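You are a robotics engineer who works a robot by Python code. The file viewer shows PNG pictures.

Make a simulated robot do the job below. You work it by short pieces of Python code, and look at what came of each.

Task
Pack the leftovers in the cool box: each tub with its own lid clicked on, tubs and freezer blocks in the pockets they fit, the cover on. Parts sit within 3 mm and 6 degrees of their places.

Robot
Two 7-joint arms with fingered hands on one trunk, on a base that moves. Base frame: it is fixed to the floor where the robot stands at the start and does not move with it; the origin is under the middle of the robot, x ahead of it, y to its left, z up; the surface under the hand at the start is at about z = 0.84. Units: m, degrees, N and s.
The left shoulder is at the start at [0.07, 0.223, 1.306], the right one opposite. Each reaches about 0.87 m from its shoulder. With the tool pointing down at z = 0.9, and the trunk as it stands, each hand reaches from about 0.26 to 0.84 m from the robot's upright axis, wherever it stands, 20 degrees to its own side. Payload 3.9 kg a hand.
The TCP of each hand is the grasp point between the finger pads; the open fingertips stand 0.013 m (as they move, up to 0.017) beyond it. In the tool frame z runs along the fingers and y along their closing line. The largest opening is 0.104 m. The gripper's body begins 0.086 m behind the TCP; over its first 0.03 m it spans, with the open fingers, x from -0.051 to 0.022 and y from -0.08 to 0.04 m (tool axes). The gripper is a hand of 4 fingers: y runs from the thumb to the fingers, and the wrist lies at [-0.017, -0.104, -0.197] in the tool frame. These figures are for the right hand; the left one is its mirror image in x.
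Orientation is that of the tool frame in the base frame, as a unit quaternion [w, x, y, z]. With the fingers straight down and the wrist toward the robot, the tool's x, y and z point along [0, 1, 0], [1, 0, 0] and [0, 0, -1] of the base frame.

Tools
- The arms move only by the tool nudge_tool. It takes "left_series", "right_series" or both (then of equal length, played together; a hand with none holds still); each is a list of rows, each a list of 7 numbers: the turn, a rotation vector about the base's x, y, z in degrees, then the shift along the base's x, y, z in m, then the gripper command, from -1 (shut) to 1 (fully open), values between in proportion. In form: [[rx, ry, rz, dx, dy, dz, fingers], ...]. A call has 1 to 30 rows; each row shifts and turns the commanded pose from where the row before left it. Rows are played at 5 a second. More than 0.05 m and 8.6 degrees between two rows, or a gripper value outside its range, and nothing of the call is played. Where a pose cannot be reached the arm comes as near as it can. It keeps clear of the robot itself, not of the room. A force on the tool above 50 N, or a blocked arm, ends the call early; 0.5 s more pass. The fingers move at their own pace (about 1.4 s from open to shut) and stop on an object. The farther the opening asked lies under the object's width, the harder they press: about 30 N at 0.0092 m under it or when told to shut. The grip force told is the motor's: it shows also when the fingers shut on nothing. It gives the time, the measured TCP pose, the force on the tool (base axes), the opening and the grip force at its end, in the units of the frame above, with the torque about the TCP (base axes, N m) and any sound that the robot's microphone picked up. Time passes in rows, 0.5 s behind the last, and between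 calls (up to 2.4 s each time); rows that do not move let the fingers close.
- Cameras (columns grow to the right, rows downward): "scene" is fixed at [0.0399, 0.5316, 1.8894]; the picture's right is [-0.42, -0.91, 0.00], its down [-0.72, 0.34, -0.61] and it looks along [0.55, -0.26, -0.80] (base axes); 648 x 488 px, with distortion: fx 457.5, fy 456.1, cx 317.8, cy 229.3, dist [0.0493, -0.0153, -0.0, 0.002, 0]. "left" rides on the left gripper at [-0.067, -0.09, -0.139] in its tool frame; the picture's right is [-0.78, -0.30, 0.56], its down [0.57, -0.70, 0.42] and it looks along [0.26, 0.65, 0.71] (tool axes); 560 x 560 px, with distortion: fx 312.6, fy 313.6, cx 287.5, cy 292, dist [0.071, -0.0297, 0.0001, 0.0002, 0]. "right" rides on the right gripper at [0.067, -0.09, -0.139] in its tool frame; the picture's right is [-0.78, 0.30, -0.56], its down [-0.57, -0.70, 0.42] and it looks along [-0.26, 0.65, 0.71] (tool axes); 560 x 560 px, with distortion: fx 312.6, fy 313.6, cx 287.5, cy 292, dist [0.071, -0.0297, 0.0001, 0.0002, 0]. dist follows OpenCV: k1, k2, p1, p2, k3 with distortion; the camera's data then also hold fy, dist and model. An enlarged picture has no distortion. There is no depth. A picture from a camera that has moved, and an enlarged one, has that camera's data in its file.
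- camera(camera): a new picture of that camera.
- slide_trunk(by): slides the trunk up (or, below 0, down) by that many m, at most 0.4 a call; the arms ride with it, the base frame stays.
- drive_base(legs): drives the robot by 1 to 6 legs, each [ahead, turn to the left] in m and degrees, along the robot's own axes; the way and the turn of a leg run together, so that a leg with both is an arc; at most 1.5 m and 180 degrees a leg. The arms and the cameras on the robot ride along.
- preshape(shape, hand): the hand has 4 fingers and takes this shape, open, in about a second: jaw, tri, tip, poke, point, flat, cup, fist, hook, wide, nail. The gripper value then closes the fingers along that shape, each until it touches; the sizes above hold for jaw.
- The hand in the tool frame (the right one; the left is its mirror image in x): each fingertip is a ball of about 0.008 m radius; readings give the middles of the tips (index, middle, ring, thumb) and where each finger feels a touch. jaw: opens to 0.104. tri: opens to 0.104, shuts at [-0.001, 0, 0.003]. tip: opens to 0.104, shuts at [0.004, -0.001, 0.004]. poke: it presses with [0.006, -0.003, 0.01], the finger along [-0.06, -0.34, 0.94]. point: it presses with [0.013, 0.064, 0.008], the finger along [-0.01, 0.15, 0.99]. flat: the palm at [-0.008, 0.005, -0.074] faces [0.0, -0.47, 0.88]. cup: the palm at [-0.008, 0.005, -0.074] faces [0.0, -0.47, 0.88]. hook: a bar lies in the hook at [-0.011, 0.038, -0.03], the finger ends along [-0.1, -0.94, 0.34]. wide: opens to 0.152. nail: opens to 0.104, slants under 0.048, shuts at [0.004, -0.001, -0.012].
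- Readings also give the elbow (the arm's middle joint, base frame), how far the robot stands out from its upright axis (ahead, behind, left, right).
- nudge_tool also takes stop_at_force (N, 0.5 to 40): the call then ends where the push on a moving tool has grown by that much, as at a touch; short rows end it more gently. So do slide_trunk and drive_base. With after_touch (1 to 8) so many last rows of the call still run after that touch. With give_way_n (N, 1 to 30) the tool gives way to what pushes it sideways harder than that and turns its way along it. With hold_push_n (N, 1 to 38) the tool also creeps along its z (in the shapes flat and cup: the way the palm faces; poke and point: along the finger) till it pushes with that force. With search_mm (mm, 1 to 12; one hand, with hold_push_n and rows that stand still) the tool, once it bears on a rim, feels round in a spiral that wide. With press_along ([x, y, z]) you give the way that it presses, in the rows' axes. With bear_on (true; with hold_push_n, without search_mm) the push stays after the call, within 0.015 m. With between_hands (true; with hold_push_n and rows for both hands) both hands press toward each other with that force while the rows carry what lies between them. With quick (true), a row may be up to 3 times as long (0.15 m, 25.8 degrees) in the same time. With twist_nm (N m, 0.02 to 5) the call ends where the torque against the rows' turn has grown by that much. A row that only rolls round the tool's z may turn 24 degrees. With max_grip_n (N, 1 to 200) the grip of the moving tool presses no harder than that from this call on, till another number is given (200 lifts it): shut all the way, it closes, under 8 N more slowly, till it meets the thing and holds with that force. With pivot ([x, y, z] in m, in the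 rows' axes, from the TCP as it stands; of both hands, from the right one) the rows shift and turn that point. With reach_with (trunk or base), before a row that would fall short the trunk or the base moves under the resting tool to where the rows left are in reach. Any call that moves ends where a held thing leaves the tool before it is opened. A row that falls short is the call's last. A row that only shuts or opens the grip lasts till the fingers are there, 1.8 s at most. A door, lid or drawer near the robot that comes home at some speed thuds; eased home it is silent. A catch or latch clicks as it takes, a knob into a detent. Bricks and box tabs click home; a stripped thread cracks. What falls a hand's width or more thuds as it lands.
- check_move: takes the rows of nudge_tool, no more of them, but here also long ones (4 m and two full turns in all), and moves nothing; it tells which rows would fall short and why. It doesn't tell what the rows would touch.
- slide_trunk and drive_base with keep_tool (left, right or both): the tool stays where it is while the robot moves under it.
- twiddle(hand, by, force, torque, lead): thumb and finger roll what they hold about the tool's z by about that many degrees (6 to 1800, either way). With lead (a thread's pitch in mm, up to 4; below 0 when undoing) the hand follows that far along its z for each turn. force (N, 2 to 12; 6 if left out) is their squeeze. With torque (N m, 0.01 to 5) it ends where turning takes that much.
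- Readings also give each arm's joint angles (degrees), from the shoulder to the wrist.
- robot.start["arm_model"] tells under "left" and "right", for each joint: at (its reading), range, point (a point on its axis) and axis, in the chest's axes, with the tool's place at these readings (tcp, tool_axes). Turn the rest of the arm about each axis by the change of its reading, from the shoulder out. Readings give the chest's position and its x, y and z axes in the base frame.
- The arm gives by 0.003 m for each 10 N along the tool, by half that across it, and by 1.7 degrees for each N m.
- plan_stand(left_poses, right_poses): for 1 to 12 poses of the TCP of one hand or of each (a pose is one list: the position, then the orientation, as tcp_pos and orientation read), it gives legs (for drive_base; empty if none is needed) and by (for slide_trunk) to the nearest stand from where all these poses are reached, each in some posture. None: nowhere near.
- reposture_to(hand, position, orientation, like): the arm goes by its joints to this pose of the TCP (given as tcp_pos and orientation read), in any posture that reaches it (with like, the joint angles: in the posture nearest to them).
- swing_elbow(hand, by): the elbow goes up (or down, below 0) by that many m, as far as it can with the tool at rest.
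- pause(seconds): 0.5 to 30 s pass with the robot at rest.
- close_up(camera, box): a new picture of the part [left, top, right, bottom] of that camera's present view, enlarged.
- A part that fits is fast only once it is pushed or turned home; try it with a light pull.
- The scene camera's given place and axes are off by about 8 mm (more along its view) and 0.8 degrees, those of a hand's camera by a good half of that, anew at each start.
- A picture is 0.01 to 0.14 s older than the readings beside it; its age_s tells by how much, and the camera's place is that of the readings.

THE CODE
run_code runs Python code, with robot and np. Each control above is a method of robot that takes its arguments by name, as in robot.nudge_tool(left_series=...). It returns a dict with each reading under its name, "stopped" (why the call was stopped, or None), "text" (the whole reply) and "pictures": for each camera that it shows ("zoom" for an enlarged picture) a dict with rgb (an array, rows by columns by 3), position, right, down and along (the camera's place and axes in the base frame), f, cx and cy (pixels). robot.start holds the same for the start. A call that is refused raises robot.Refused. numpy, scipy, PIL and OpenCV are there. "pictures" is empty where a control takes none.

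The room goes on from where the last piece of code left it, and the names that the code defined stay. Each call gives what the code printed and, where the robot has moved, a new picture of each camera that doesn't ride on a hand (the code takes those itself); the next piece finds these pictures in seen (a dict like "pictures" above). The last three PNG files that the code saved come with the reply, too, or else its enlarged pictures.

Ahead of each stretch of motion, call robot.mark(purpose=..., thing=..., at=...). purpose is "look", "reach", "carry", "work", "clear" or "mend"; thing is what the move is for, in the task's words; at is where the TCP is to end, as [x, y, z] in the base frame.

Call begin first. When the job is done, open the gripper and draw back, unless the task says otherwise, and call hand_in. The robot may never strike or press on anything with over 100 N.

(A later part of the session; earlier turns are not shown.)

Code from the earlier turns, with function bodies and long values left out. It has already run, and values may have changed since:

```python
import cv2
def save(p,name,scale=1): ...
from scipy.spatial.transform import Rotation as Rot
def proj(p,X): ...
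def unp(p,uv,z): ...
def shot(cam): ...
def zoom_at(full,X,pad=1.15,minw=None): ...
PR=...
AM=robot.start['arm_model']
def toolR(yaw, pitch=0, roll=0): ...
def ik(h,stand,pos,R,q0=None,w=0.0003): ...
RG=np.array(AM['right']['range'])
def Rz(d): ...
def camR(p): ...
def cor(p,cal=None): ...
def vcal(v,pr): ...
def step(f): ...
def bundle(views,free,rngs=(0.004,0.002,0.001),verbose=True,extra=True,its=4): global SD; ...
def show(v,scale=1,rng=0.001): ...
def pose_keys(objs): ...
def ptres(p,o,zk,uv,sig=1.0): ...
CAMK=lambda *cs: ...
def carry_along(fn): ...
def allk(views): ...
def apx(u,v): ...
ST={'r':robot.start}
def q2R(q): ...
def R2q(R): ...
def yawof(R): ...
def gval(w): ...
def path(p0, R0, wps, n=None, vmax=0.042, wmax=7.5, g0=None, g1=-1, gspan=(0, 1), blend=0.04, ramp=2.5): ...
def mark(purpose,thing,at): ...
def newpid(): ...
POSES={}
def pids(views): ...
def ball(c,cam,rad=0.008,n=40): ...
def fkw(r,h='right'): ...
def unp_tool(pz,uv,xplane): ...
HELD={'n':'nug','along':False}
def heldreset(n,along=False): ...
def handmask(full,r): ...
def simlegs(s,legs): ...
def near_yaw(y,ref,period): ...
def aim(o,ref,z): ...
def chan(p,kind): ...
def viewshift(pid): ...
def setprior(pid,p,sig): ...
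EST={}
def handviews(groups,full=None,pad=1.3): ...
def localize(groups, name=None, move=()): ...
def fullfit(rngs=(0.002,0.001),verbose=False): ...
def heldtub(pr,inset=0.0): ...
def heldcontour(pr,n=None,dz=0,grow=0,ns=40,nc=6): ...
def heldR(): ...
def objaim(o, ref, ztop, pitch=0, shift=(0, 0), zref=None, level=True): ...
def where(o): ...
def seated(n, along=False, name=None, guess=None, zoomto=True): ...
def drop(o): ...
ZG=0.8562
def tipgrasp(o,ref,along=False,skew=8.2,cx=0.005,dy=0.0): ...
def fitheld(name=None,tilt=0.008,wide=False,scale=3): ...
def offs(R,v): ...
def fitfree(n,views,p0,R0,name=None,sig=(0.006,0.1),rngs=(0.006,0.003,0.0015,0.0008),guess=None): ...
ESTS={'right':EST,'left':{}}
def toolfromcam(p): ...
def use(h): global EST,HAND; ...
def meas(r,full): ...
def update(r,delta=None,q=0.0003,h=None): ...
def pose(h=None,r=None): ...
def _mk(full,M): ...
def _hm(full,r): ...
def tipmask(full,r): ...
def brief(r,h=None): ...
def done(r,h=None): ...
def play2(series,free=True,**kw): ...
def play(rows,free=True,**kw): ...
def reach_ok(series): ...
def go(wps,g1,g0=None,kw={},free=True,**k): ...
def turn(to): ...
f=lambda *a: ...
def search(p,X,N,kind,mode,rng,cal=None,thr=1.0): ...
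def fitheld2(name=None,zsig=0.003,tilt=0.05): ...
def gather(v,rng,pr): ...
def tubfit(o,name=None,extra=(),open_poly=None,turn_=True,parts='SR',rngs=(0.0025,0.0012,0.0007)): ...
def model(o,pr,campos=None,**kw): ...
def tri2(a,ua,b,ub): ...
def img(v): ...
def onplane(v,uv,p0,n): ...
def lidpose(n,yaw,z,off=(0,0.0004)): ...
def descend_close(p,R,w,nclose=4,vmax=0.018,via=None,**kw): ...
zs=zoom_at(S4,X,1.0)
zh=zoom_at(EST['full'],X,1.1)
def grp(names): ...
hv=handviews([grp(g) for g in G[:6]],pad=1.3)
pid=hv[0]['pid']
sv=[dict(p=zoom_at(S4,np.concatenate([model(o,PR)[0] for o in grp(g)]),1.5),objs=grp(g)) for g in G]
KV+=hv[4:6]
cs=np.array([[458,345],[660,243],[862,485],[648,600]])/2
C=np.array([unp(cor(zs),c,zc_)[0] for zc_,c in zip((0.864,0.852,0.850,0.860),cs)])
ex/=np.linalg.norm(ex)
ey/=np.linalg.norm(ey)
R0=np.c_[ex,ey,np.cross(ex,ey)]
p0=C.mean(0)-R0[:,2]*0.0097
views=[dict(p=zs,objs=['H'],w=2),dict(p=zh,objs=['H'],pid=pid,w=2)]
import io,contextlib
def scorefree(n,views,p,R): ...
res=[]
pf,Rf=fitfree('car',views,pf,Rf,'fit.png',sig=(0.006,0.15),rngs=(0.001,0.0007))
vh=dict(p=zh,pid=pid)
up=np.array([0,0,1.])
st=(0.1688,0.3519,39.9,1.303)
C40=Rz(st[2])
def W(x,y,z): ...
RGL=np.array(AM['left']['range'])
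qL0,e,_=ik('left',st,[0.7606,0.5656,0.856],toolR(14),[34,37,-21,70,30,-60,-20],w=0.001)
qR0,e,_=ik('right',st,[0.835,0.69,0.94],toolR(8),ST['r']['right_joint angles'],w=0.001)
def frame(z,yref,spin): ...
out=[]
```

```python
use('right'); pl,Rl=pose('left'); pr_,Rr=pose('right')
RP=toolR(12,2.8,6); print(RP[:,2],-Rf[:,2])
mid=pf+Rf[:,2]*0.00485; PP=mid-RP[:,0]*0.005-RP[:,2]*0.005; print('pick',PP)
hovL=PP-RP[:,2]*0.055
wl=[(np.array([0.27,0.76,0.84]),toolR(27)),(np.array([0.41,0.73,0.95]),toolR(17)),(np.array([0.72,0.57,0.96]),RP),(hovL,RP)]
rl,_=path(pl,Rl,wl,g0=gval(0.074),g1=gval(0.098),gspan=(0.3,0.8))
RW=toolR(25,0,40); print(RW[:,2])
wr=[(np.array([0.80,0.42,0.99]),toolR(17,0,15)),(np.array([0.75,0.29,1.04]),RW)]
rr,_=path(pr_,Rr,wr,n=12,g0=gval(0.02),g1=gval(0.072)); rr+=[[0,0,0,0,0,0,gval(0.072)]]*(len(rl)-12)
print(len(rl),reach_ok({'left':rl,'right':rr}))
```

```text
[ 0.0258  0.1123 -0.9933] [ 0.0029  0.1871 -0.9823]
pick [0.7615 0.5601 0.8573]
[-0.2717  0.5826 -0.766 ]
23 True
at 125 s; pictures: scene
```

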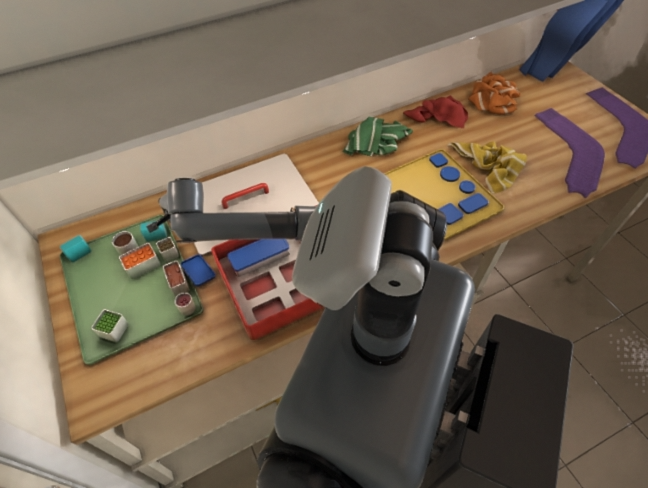

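```python
mark('mend','lid of the carrot tub',PP)
r=play2({'left':rl,'right':rr})
use('left'); HELD['n']=None
vs=tubfit('Tbean',None,extra=[['Toli','Tcar']],turn_=False,parts='SRU')
save(EST['full'],'f.png',2)
X=np.array([pf+Rf@[sx*0.0442,sy*0.0296,0.005] for sx in(1,-1) for sy in(1,-1)])
vl=dict(p=zoom_at(EST['full'],X,1.2),objs=['H'],pid=vs[0]['pid'],mask=_hm(EST['full'],ST['r']),w=2)
pf2,Rf2=fitfree('car',views+[vl],pf,Rf,'fit.png',rngs=(0.002,0.001,0.0007)); print(pf2-pf,Rf2[:,2])
```

```text
t 130.1 stop=None left [0.7585 0.5505 0.9103] F [0.4, -0.1, -0.2] T [0.04, -0.01, 0.0] open 0.0949 grip 0.0 
  q [57.9, -6.4, -72.8, 55.5, 17.2, -57.6, 56.3] elbow [0.3207, 0.6398, 1.1471] base [0.1688, 0.3519, 40.0] chest z 1.302
   reading minus reckoning mm [-0.8 -3.2 -1. ]
   est [0.7593 0.551  0.9111] yaw 12.04 [ 0.0222  0.1132 -0.9933] tips [[-0.0119, 0.0564, 0.0042], [0.0103, 0.0573, 0.0043], [0.0294, -0.0066, -0.0545], [-0.0002, -0.0569, 0.0021]]
t 130.1 stop=None right [0.752  0.289  1.0384] F [0.3, 0.0, 0.2] T [0.0, -0.01, -0.03] open 0.0719 grip 0.0 
  q [-30.8, 38.8, 34.4, 126.2, 80.4, -64.4, 20.0] elbow [0.3878, 0.003, 1.1138] base [0.1688, 0.3519, 40.0] chest z 1.302
   reading minus reckoning mm [ 2.   1.1 -0.6]
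   est [0.7515 0.2908 1.0396] yaw 25.04 [-0.2676  0.5784 -0.7706] tips [[0.0114, 0.0436, 0.0042], [-0.0113, 0.0434, 0.0043], [-0.0298, -0.0068, -0.0533], [0.0003, -0.0449, 0.0038]]
v34_ Sbean:9/0.18 Rbean:29/0.03 Ubean:9/0.45 Soli:13/0.06 Roli:19/0.29 Uoli:71/0.63 Ucar:6/0.22
localized [0.7596 0.5517 0.9112] shift mm [0.32 0.78 0.1 ] rot [-0.01  0.03  0.02] sd [0.3  0.34 0.4 ] turn 0.00
scene H:135/0.18
v33_ H:99/0.11
v34_ H:76/0.13
sd [np.float64(0.08), np.float64(0.07), np.float64(0.14), np.float64(0.12), np.float64(0.3), np.float64(0.18)]
[-0.0003  0.0001  0.0006] [-0.0031 -0.1941  0.981 ]
at 130 s; pictures: scene, f.png, fit.png
```

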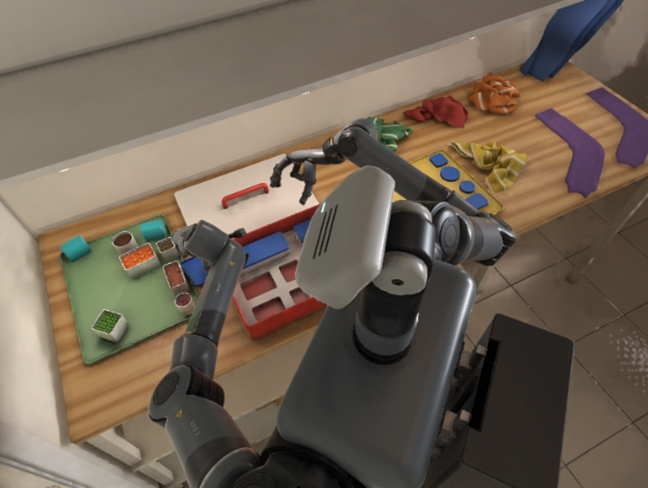

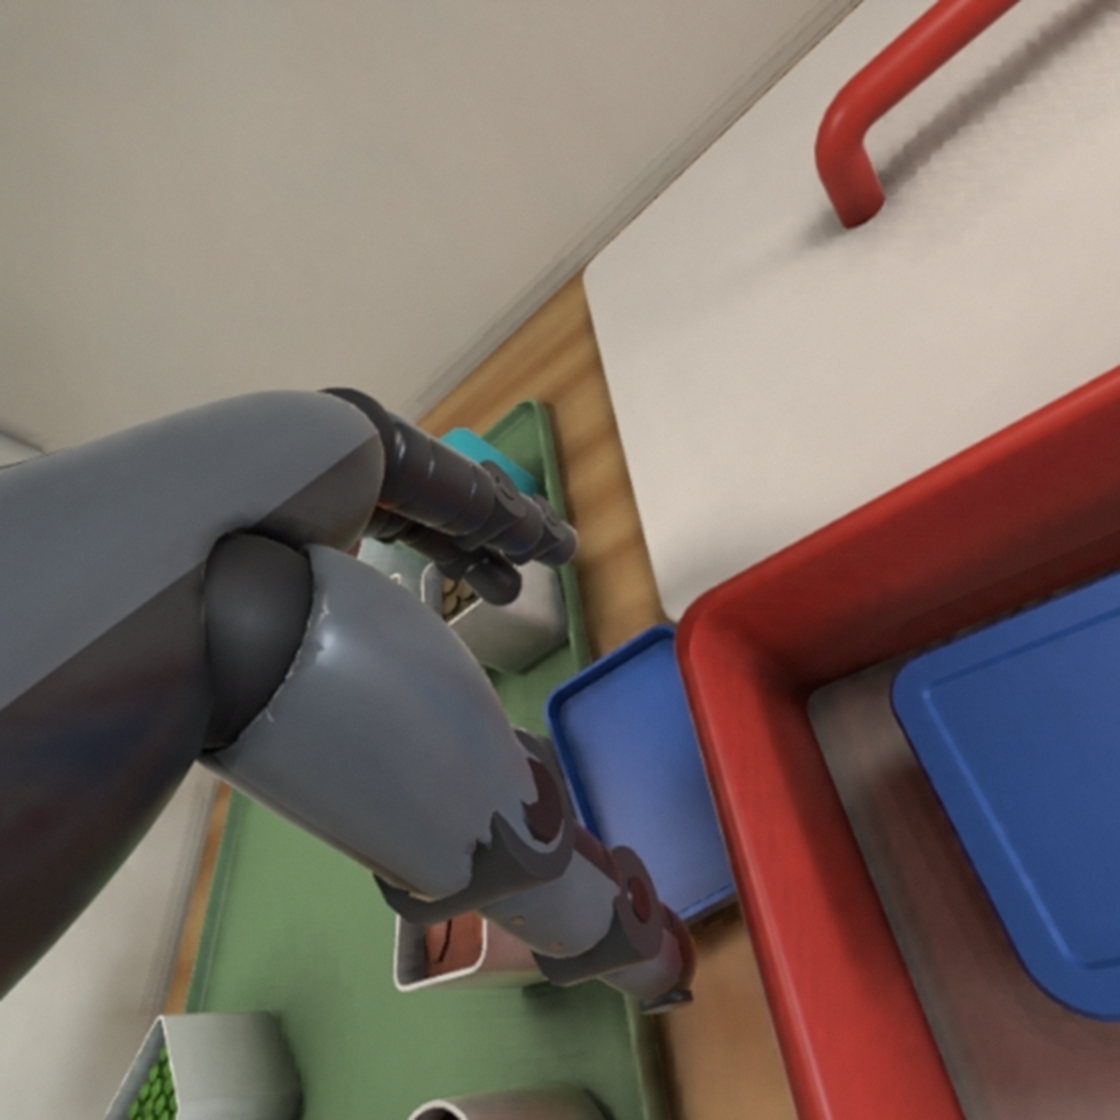

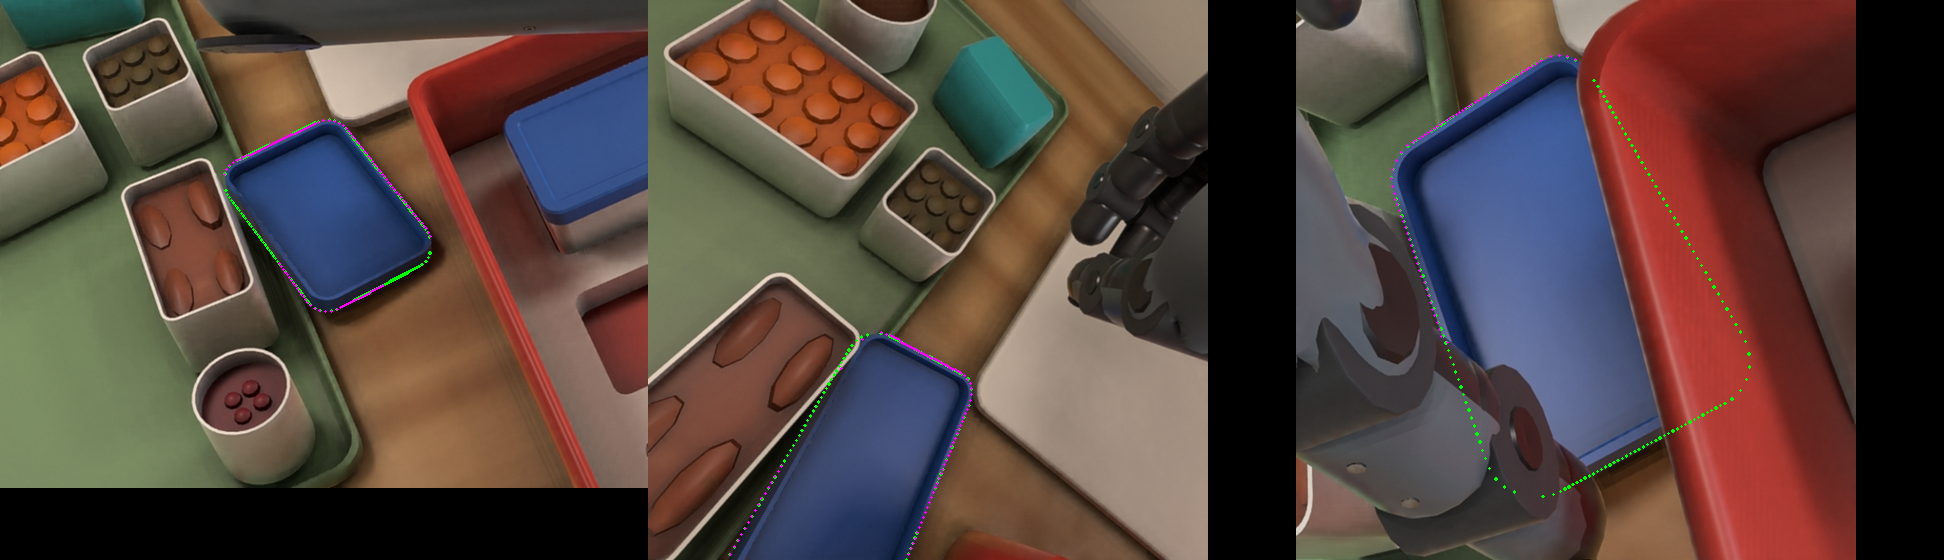

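```python
g=gval(0.098)
r=go([(PP-RP[:,2]*0.03,RP),(PP,RP)],g,vmax=0.012,blend=0.01,kw=dict(stop_at_force=4))
print(r.get('left_touch'))
p,R=pose(); print('lid mid in tool mm',(R.T@(mid-p)*1000).round(1))
X=np.array([pf+Rf@[sx*0.0442,sy*0.0296,0.005] for sx in(1,-1) for sy in(1,-1)])
save(zoom_at(EST['full'],X,1.5),'f.png',2)
```

```text
t 132.9 stop=None left [0.7637 0.5616 0.8584] F [0.5, -0.6, -0.7] T [0.01, -0.01, 0.01] open 0.0949 grip 0.1 
  q [63.7, -8.1, -90.1, 44.5, 27.1, -45.0, 66.8] elbow [0.3347, 0.632, 1.1655] base [0.1688, 0.3519, 40.0] chest z 1.3047
   reading minus reckoning mm [2.  2.4 1.1]
   est [0.7623 0.5611 0.8578] yaw 12.26 [ 0.0291  0.1119 -0.9933] tips [[-0.0119, 0.0564, 0.0042], [0.0103, 0.0573, 0.0043], [0.0294, -0.0066, -0.0545], [-0.0002, -0.0569, 0.0021]]
None
lid mid in tool mm [ 4.1 -1.1  5.3]
at 133 s; pictures: scene, f.png
```

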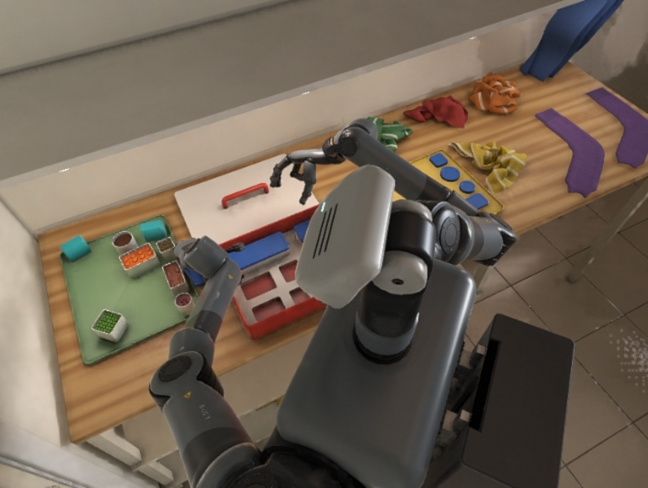

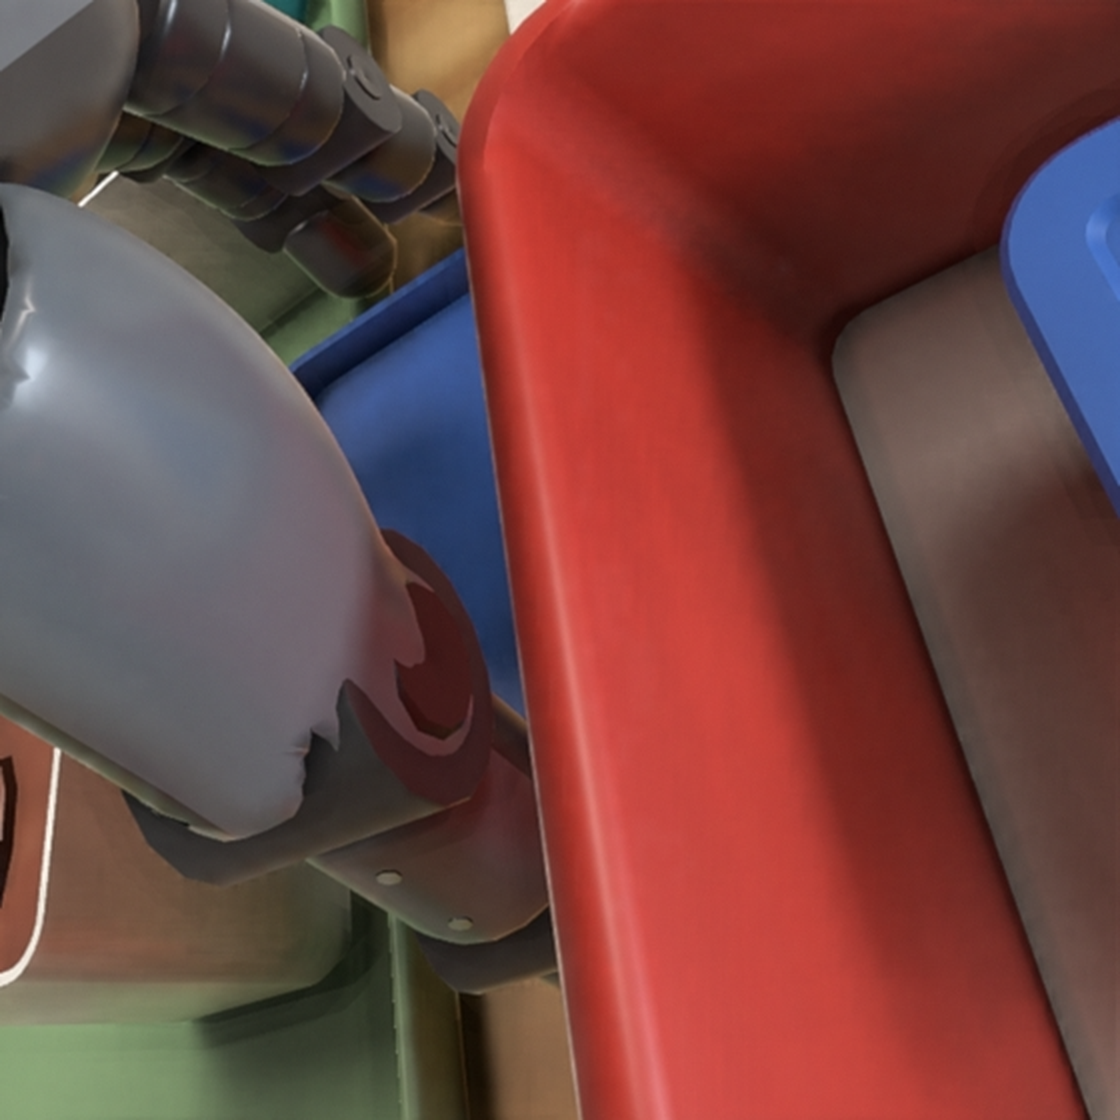

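```python
r=play([[0,0,0,-0.0006,-0.0006,-0.0015,g]]+[[0,0,0,0,0,0,-1]]*4,max_grip_n=12)
if all(r['left_touch'][i] is not None for i in (0,1,3)) and r['left_finger_force']>9:
    p,R=pose(); r=go([(p+[0,-0.004,0.03],R),(p+[-0.003,-0.004,0.085],R)],-1,vmax=0.025,blend=0.01)
    Rl0=R; print(r['left_touch'])
    p,R=pose(); pg=p+Rl0.T@(pf-PP)@R.T
    save(EST['full'],'f.png',2)
```

```text
t 134.6 stop=None left [0.7613 0.5605 0.8568] F [-0.9, 0.6, -0.9] T [0.0, 0.02, -0.02] open 0.0844 grip 12.2 
  q [64.7, -7.9, -92.4, 44.8, 28.5, -44.4, 68.5] elbow [0.3344, 0.6357, 1.1668] base [0.1688, 0.3519, 40.0] chest z 1.3048
   left_mean force : [-0.31, -0.08, -0.15]
   left_touch : [[-0.0126, 0.0451, 0.0014], [0.0101, 0.0441, 0.0031], None, [0.0, -0.0447, 0.0011]]
   reading minus reckoning mm [0.6 0.7 0.4]
   est [0.762  0.5609 0.8565] yaw 12.08 [ 0.029   0.1096 -0.9936] tips [[-0.0114, 0.0506, 0.0039], [0.0116, 0.0505, 0.0039], [0.0305, -0.0069, -0.0609], [0.0006, -0.0504, 0.0029]]
t 136.3 stop=stopped in row 6 (left hand): the held thing left the tool; the commanded pose is now the measured one left [0.7584 0.5569 0.931 ] F [0.5, -0.5, 0.0] T [0.03, 0.0, 0.04] open 0.0574 grip 0.2 
  q [75.2, 1.7, -93.6, 63.8, 36.0, -52.7, 72.9] elbow [0.3453, 0.6836, 1.2188] base [0.1688, 0.3519, 40.0] chest z 1.3049
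   est [0.7585 0.5566 0.931 ] yaw 12.18 [ 0.0291  0.1109 -0.9934] tips [[-0.0102, 0.0376, 0.0033], [0.011, 0.0355, 0.0037], [0.0305, -0.0064, -0.0537], [0.0002, -0.0367, 0.0024]]
Traceback (most recent call last):
  File "code107", line 4, in <module>
    Rl0=R; print(r['left_touch'])
                 ~^^^^^^^^^^^^^^
KeyError: 'left_touch'
at 136 s; pictures: scene
```

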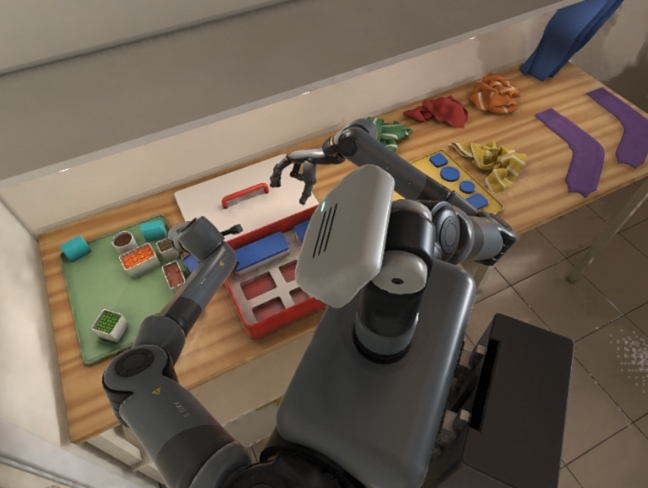

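```python
S5=shot('scene'); X=np.array([[x,y,z] for x in(0.66,0.81) for y in(0.49,0.65) for z in(0.845,0.9)])
zs=zoom_at(S5,X,1.0); save(zs,'s.png',2); save(EST['full'],'f.png',2)
RF=shot('right'); save(RF,'r.png',2)
print(r['text'][:700])
```

```text
time: 136.3
left_tcp_pos: [0.7584, 0.5569, 0.931]
left_orientation: [-0.023, 0.626, 0.778, 0.051]
left_force: [0.5, -0.5, 0.0]
left_wrist_torque: [0.03, 0.0, 0.04]
left_opening: 0.0574
left_finger_force: 0.2
left_shape: tri
left_fingertips: [[-0.0102, 0.0376, 0.0033], [0.011, 0.0355, 0.0037], [0.0305, -0.0064, -0.0537], [0.0002, -0.0367, 0.0024]]
left_joint angles: [75.2, 1.7, -93.6, 63.8, 36.0, -52.7, 72.9]
left_elbow: [0.3453, 0.6836, 1.2188]
right_tcp_pos: [0.7521, 0.289, 1.0384]
right_orientation: [-0.285, 0.506, 0.794, 0.182]
right_force: [-0.6, 0.6, -0.1]
right_wrist_torque: [0.0, 0.0, -0.01]
right_opening: 0.0719
right_finger_force: 0.1
right_shape: tri
right_fingertips: [[0.0114, 0.0
at 138 s; pictures: s.png, f.png, r.png
```

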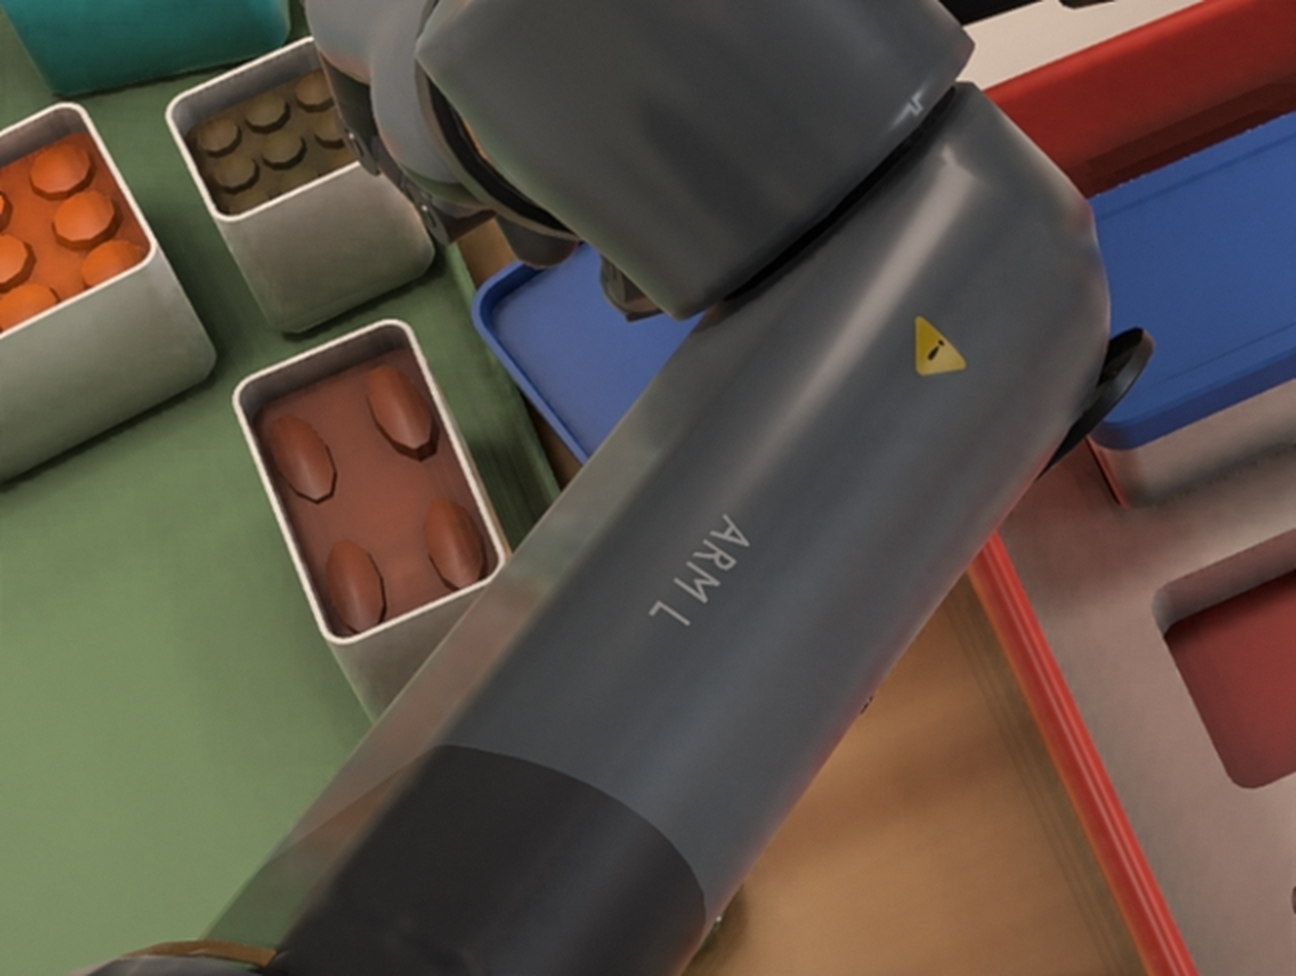

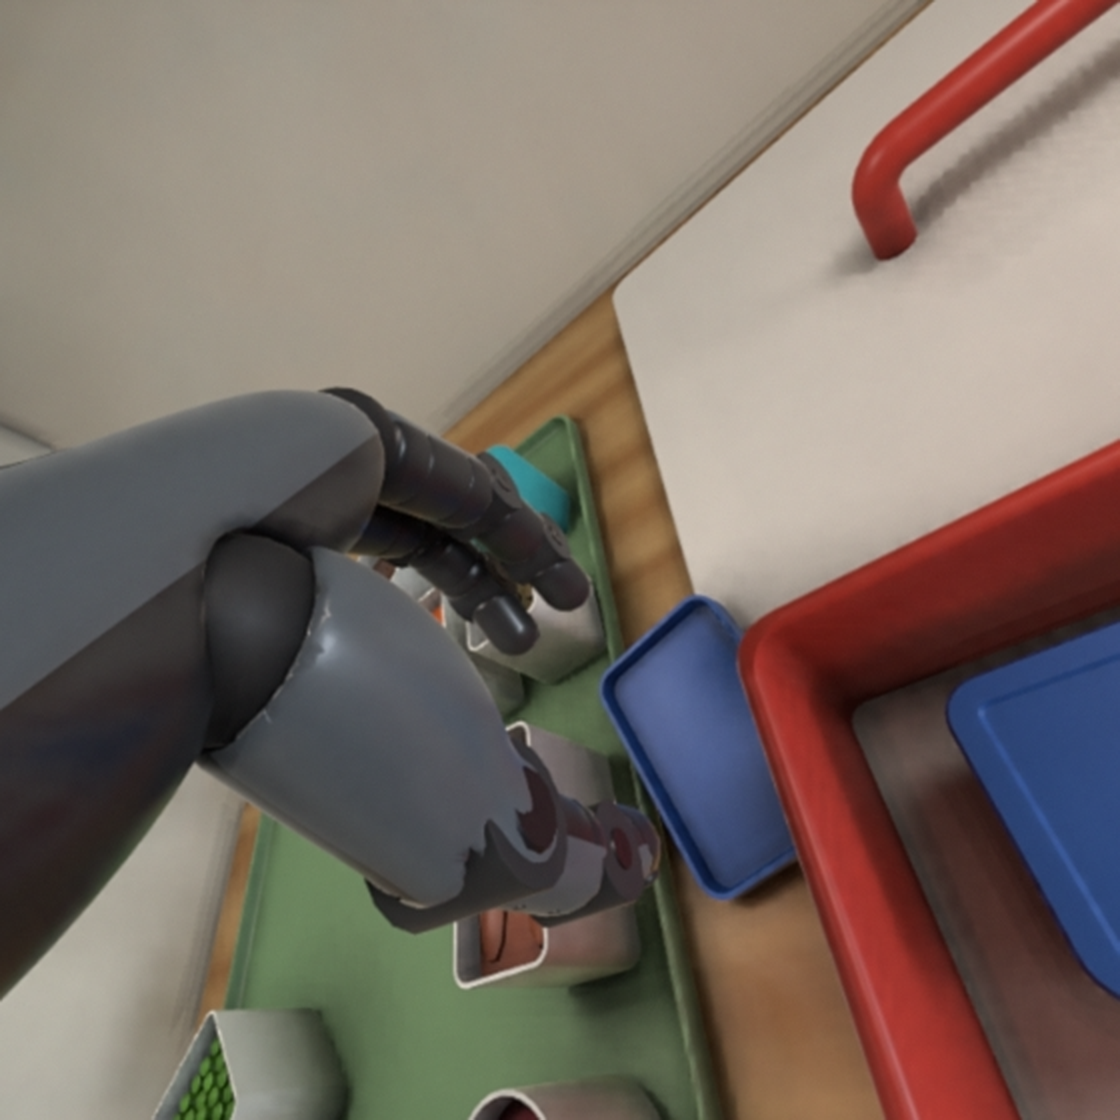

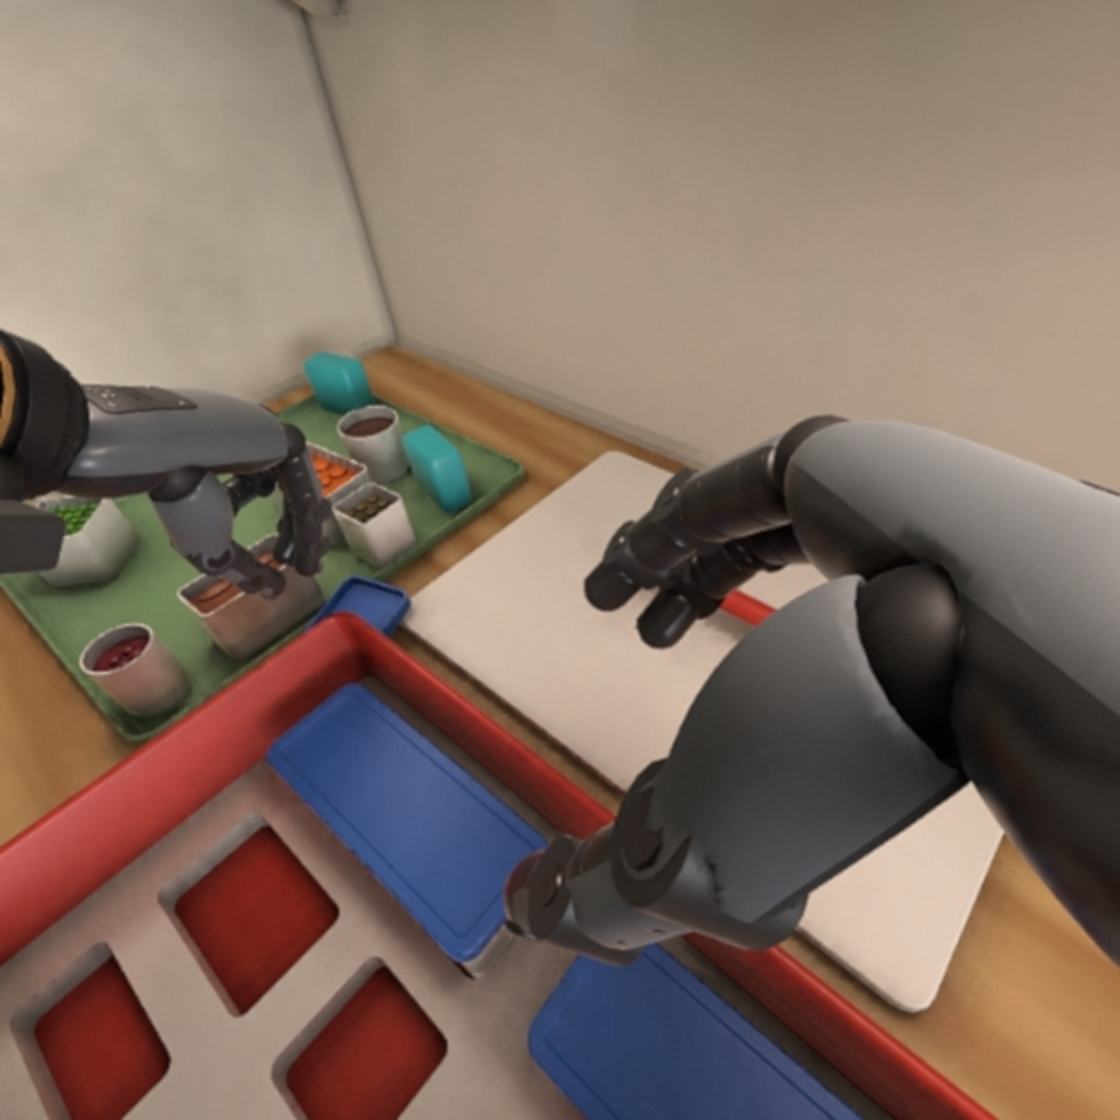

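```python
f34,r34=POSES['v34_']; f34['cam']='left'
print(r34['left_fingertips'])
for nm,u,xp in (('PIP',(503,480),-0.021),('DIP',(553,523),-0.020),('tip',(560,548),-0.012),('thumb MP',(540,795),-0.014),('thumb IP',(640,895),-0.011),('thumb tip',(668,962),0)):
    print(nm,(unp_tool(f34,np.array([u],float)/2,xp)*1000).round(1))
vs=tubfit('Toli',None,extra=[['Bin'],['Trs','Tpea']],turn_=False,parts='SRU'); pidL=vs[0]['pid']
X=np.array([[x,y,0.855] for x in(0.715,0.825) for y in(0.52,0.60)])
zl_=zoom_at(EST['full'],X,1.1); zr_=zoom_at(RF,X,1.3); zs2=zoom_at(S5,X,1.0)
save(zl_,'l.png',2); save(zr_,'r.png',2)
```

```text
[[-0.0119, 0.0564, 0.0042], [0.0103, 0.0573, 0.0043], [0.0294, -0.0066, -0.0545], [-0.0002, -0.0569, 0.0021]]
PIP [[-21.   41.  -38.8]]
DIP [[-20.   43.9 -14.6]]
tip [[-12.   53.3   4.1]]
thumb MP [[-14.  -42.7 -49.4]]
thumb IP [[-11.  -53.9 -20.9]]
thumb tip [[  0.  -60.    4.4]]
v35_ Uoli:28/0.05 Bin:16/0.23 Srs:14/0.16 Rrs:15/0.03 Urs:17/0.08 Spea:33/0.24 Rpea:34/0.07 Upea:41/1.74
localized [0.7594 0.5576 0.9303] shift mm [ 0.91  1.   -0.66] rot [0.04 0.01 0.11] sd [0.24 0.23 0.24] turn 0.00
at 138 s; pictures: l.png, r.png
```

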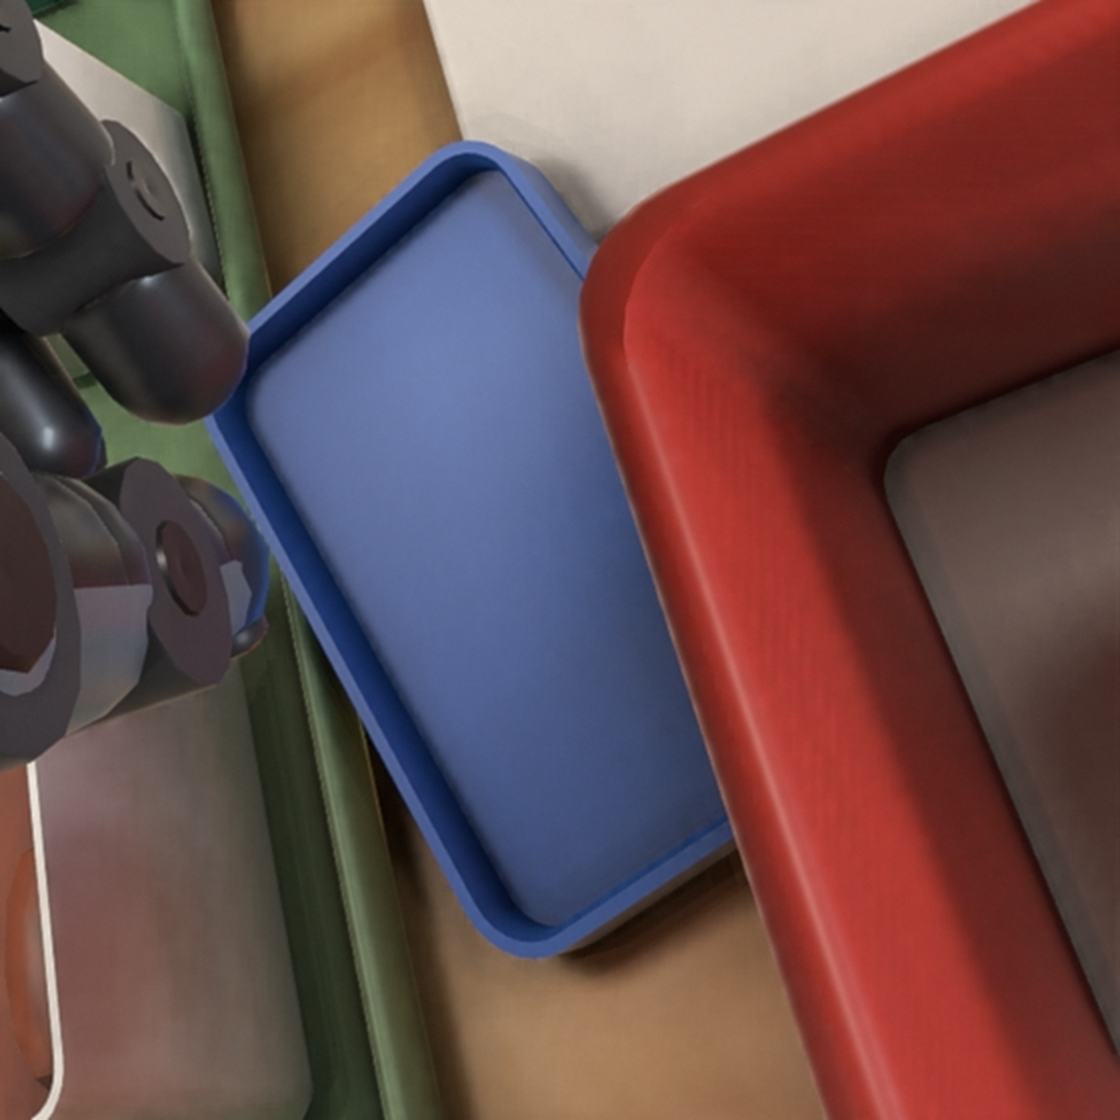

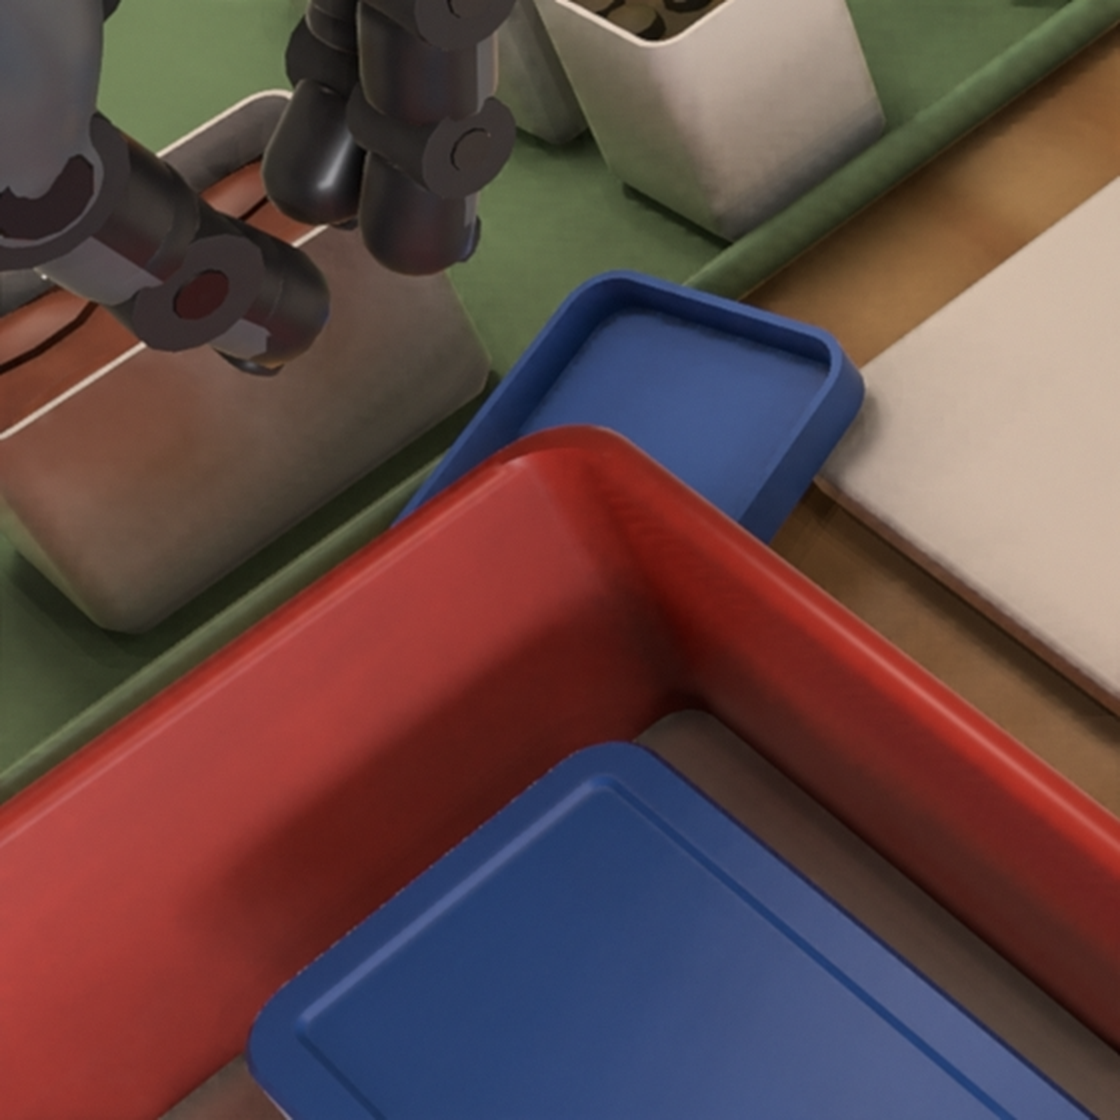

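```python
def polymask(pz,poly):
    M=np.zeros(pz['rgb'].shape[:2],np.uint8)
    for q in poly: cv2.fillPoly(M,[(np.array(q)/2).astype(np.int32)],1)
    return lambda p_,m: M[np.clip(m[:,1].round().astype(int),0,M.shape[0]-1),np.clip(m[:,0].round().astype(int),0,M.shape[1]-1)]==0
use('right'); ESTS['right']['full']=RF
vr=tubfit('Toli',None,extra=[['Pcar','Ppea'],['Trs']],turn_=False,parts='SRU'); pidR=vr[0]['pid']; use('left')
views=[dict(p=zl_,objs=['H'],pid=pidL,w=2,mask=polymask(zl_,[[(575,240),(1120,100),(1120,1120),(800,1120),(720,860)],[(0,200),(270,300),(260,400),(200,450),(0,500)]])),
       dict(p=zr_,objs=['H'],pid=pidR,w=2,mask=polymask(zr_,[[(380,520),(560,410),(630,420),(790,540),(1120,800),(1120,1120),(0,1120),(0,780)]])),
       dict(p=zs,objs=['H'],w=2,mask=polymask(zs,[[(490,250),(500,0),(1296,0),(1296,976),(300,976),(575,465),(670,360),(600,290),(570,275),(520,275)]]))]
A=tri2(zl_,np.array([470,143])/2,zr_,np.array([838,335])/2); B=tri2(zs,np.array([475,300])/2,zr_,np.array([605,275])/2); print(A,B)
res=[]
for yaw in (14,20,26):
  for ty in (-6,-11):
    for tx in (-6,0,4):
        Rg=Rz(yaw)@Rot.from_euler('xy',[tx,ty],degrees=True).as_matrix(); pg=(A+B)/2-Rg@[0.0415,0,0.0097]
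        with contextlib.redirect_stdout(io.StringIO()): a,b=fitfree('car',views,pg,Rg,sig=(0.006,0.15),rngs=(0.004,0.002,0.001,0.0007))
        res.append((scorefree('car',views,a,b),a,b))
print(sorted([round(x[0],3) for x in res]))
_,pf,Rf=max(res,key=lambda t:t[0]); pf,Rf=fitfree('car',views,pf,Rf,'fit.png',sig=(0.006,0.15),rngs=(0.001,0.0007))
print(pf,'\n',Rf)
for sx in(1,0,-1):
    for sy in (1,-1): print(sx,sy,pf+Rf@[sx*0.0442,sy*0.0296,0],pf+Rf@[sx*0.0442,sy*0.0296,0.0097])
```

```text
v36_ Soli:66/0.14 Roli:66/0.04 Uoli:45/0.09 Pcar:104/0.11 Ppea:98/0.12 Srs:67/0.06 Rrs:63/0.03 Urs:60/0.35
localized [0.7514 0.2906 1.0389] shift mm [-0.16 -0.24 -0.64] rot [-0.03  0.06 -0.02] sd [0.23 0.39 0.19] turn 0.00
[0.816  0.5413 0.8713] [0.803  0.5924 0.8658]
[np.float64(0.219), np.float64(0.22), np.float64(0.221), np.float64(0.221), np.float64(0.221), np.float64(0.221), np.float64(0.222), np.float64(0.222), np.float64(0.223), np.float64(0.246), np.float64(0.246), np.float64(0.246), np.float64(0.246), np.float64(0.246), np.float64(0.246), np.float64(0.246), np.float64(0.246), np.float64(0.246)]
v35_ H:85/0.11
v36_ H:88/0.08
scene H:11/0.04
sd [np.float64(0.14), np.float64(0.19), np.float64(0.3), np.float64(0.29), np.float64(0.28), np.float64(0.5)]
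[0.7713 0.5561 0.8512] 
 [[ 0.9471 -0.2613 -0.1866]
 [ 0.2678  0.9634  0.0102]
 [ 0.1771 -0.0596  0.9824]]
1 1 [0.8054 0.5965 0.8572] [0.8036 0.5966 0.8667]
1 -1 [0.8209 0.5395 0.8607] [0.8191 0.5396 0.8703]
0 1 [0.7636 0.5847 0.8494] [0.7618 0.5848 0.8589]
0 -1 [0.779  0.5276 0.8529] [0.7772 0.5277 0.8624]
-1 1 [0.7217 0.5728 0.8416] [0.7199 0.5729 0.8511]
-1 -1 [0.7372 0.5158 0.8451] [0.7354 0.5159 0.8546]
at 138 s; pictures: fit.png
```

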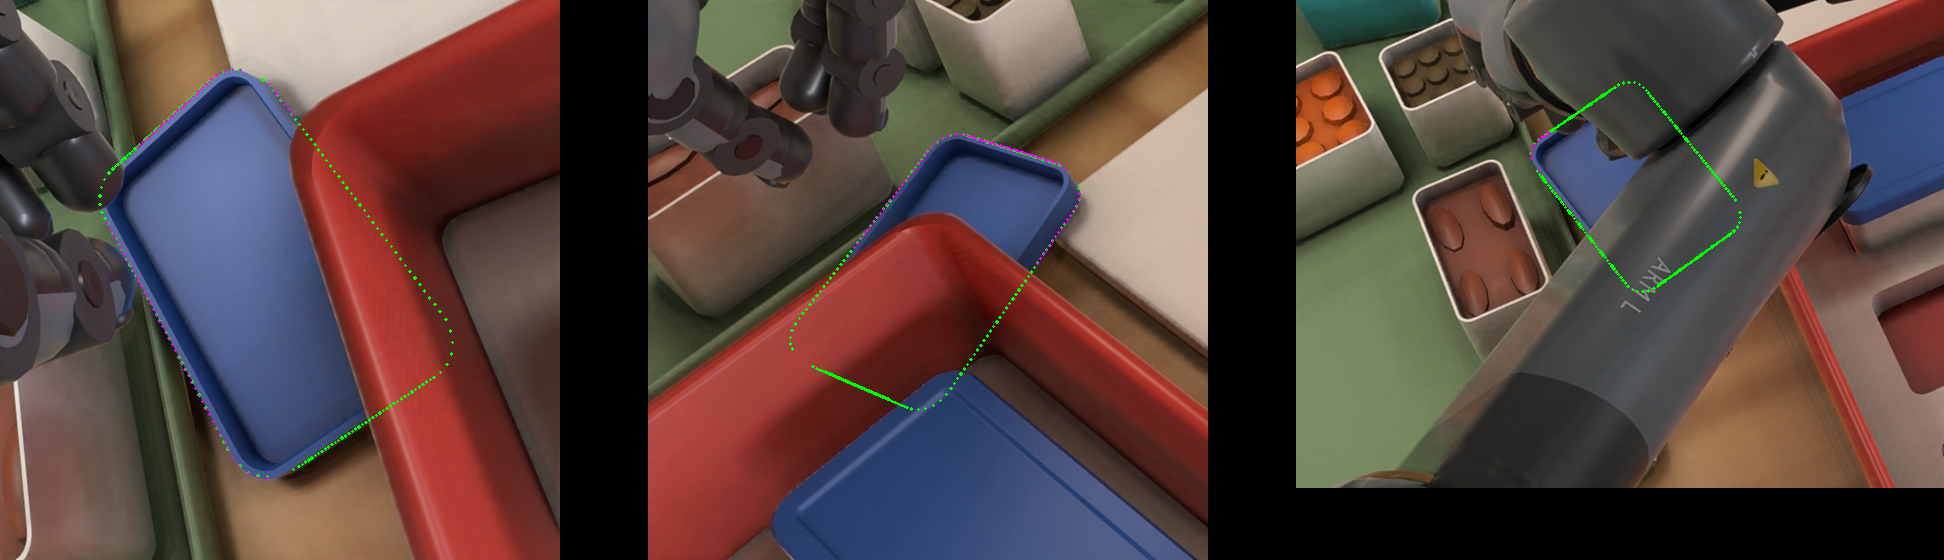

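```python
FALLEN=(pf.copy(),Rf.copy()); use('right'); HELD['n']=None
pl,Rl=pose('left'); pr_,Rr=pose('right')
wl=[(np.array([0.72,0.58,0.965]),toolR(14)),(np.array([0.41,0.73,0.95]),toolR(17)),(np.array([0.27,0.76,0.84]),toolR(27)),(np.array([0.084,0.7216,0.70]),toolR(40))]
rl,_=path(pl,Rl,wl,g1=gval(0.058),vmax=0.046)
ph,Rh=lidpose('pea',PR['Lpea.a'],0.905)
rr,_=path(pr_,Rr,[(np.array([0.65,-0.06,0.975]),toolR(10)),(ph+[0,0,0.025],Rh),(ph,Rh)],n=len(rl),g1=gval(0.070),blend=0.03)
mark('reach','lid of the pea tub',[ph[0],ph[1],ZG])
if reach_ok({'left':rl,'right':rr}): r=play2({'left':rl,'right':rr})
vs=localize([['Lpea'],['Lbean']],'loc.png'); save(EST['full'],'f.png',2)
```

```text
t 142.8 stop=None left [0.0821 0.72   0.6989] F [0.6, 0.3, 0.2] T [-0.01, -0.03, 0.0] open 0.0567 grip 0.1 
  q [2.4, 76.9, -97.0, 97.3, -66.9, -46.1, 151.6] elbow [-0.0985, 0.7801, 1.2084] base [0.1688, 0.3519, 40.0] chest z 1.3016
   reading minus reckoning mm [-1.4 -1.  -0.6]
   est [0.0827 0.7206 0.6994] yaw 40.17 [ 0.0003  0.0013 -1.    ] tips [[-0.0095, 0.0361, 0.0041], [0.0108, 0.0365, 0.0038], [0.0305, -0.0064, -0.0537], [-0.0002, -0.0377, 0.0034]]
t 142.8 stop=None right [ 0.6228 -0.1485  0.9058] F [0.1, 0.1, -0.2] T [0.01, 0.04, -0.01] open 0.0702 grip 0.1 
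  q [-48.0, 13.6, 62.8, 105.3, 68.6, -62.7, -34.4] elbow [0.2378, 0.0349, 1.1131] base [0.1688, 0.3519, 40.0] chest z 1.3016
   reading minus reckoning mm [-3.  -2.3  2. ]
   est [ 0.6235 -0.1461  0.9068] yaw 7.25 [ 0.003  -0.0017 -1.    ] tips [[0.0111, 0.043, 0.0044], [-0.0115, 0.0431, 0.0036], [-0.0298, -0.0068, -0.0533], [-0.0002, -0.045, 0.0034]]
v37_ Lpea:121/0.05 Lbean:49/0.03
localized [ 0.6237 -0.1463  0.906 ] shift mm [ 0.19 -0.12 -0.73] rot [ 0. -0.  0.] sd [0.26 0.25 0.3 ]
at 143 s; pictures: scene, loc.png, f.png
```

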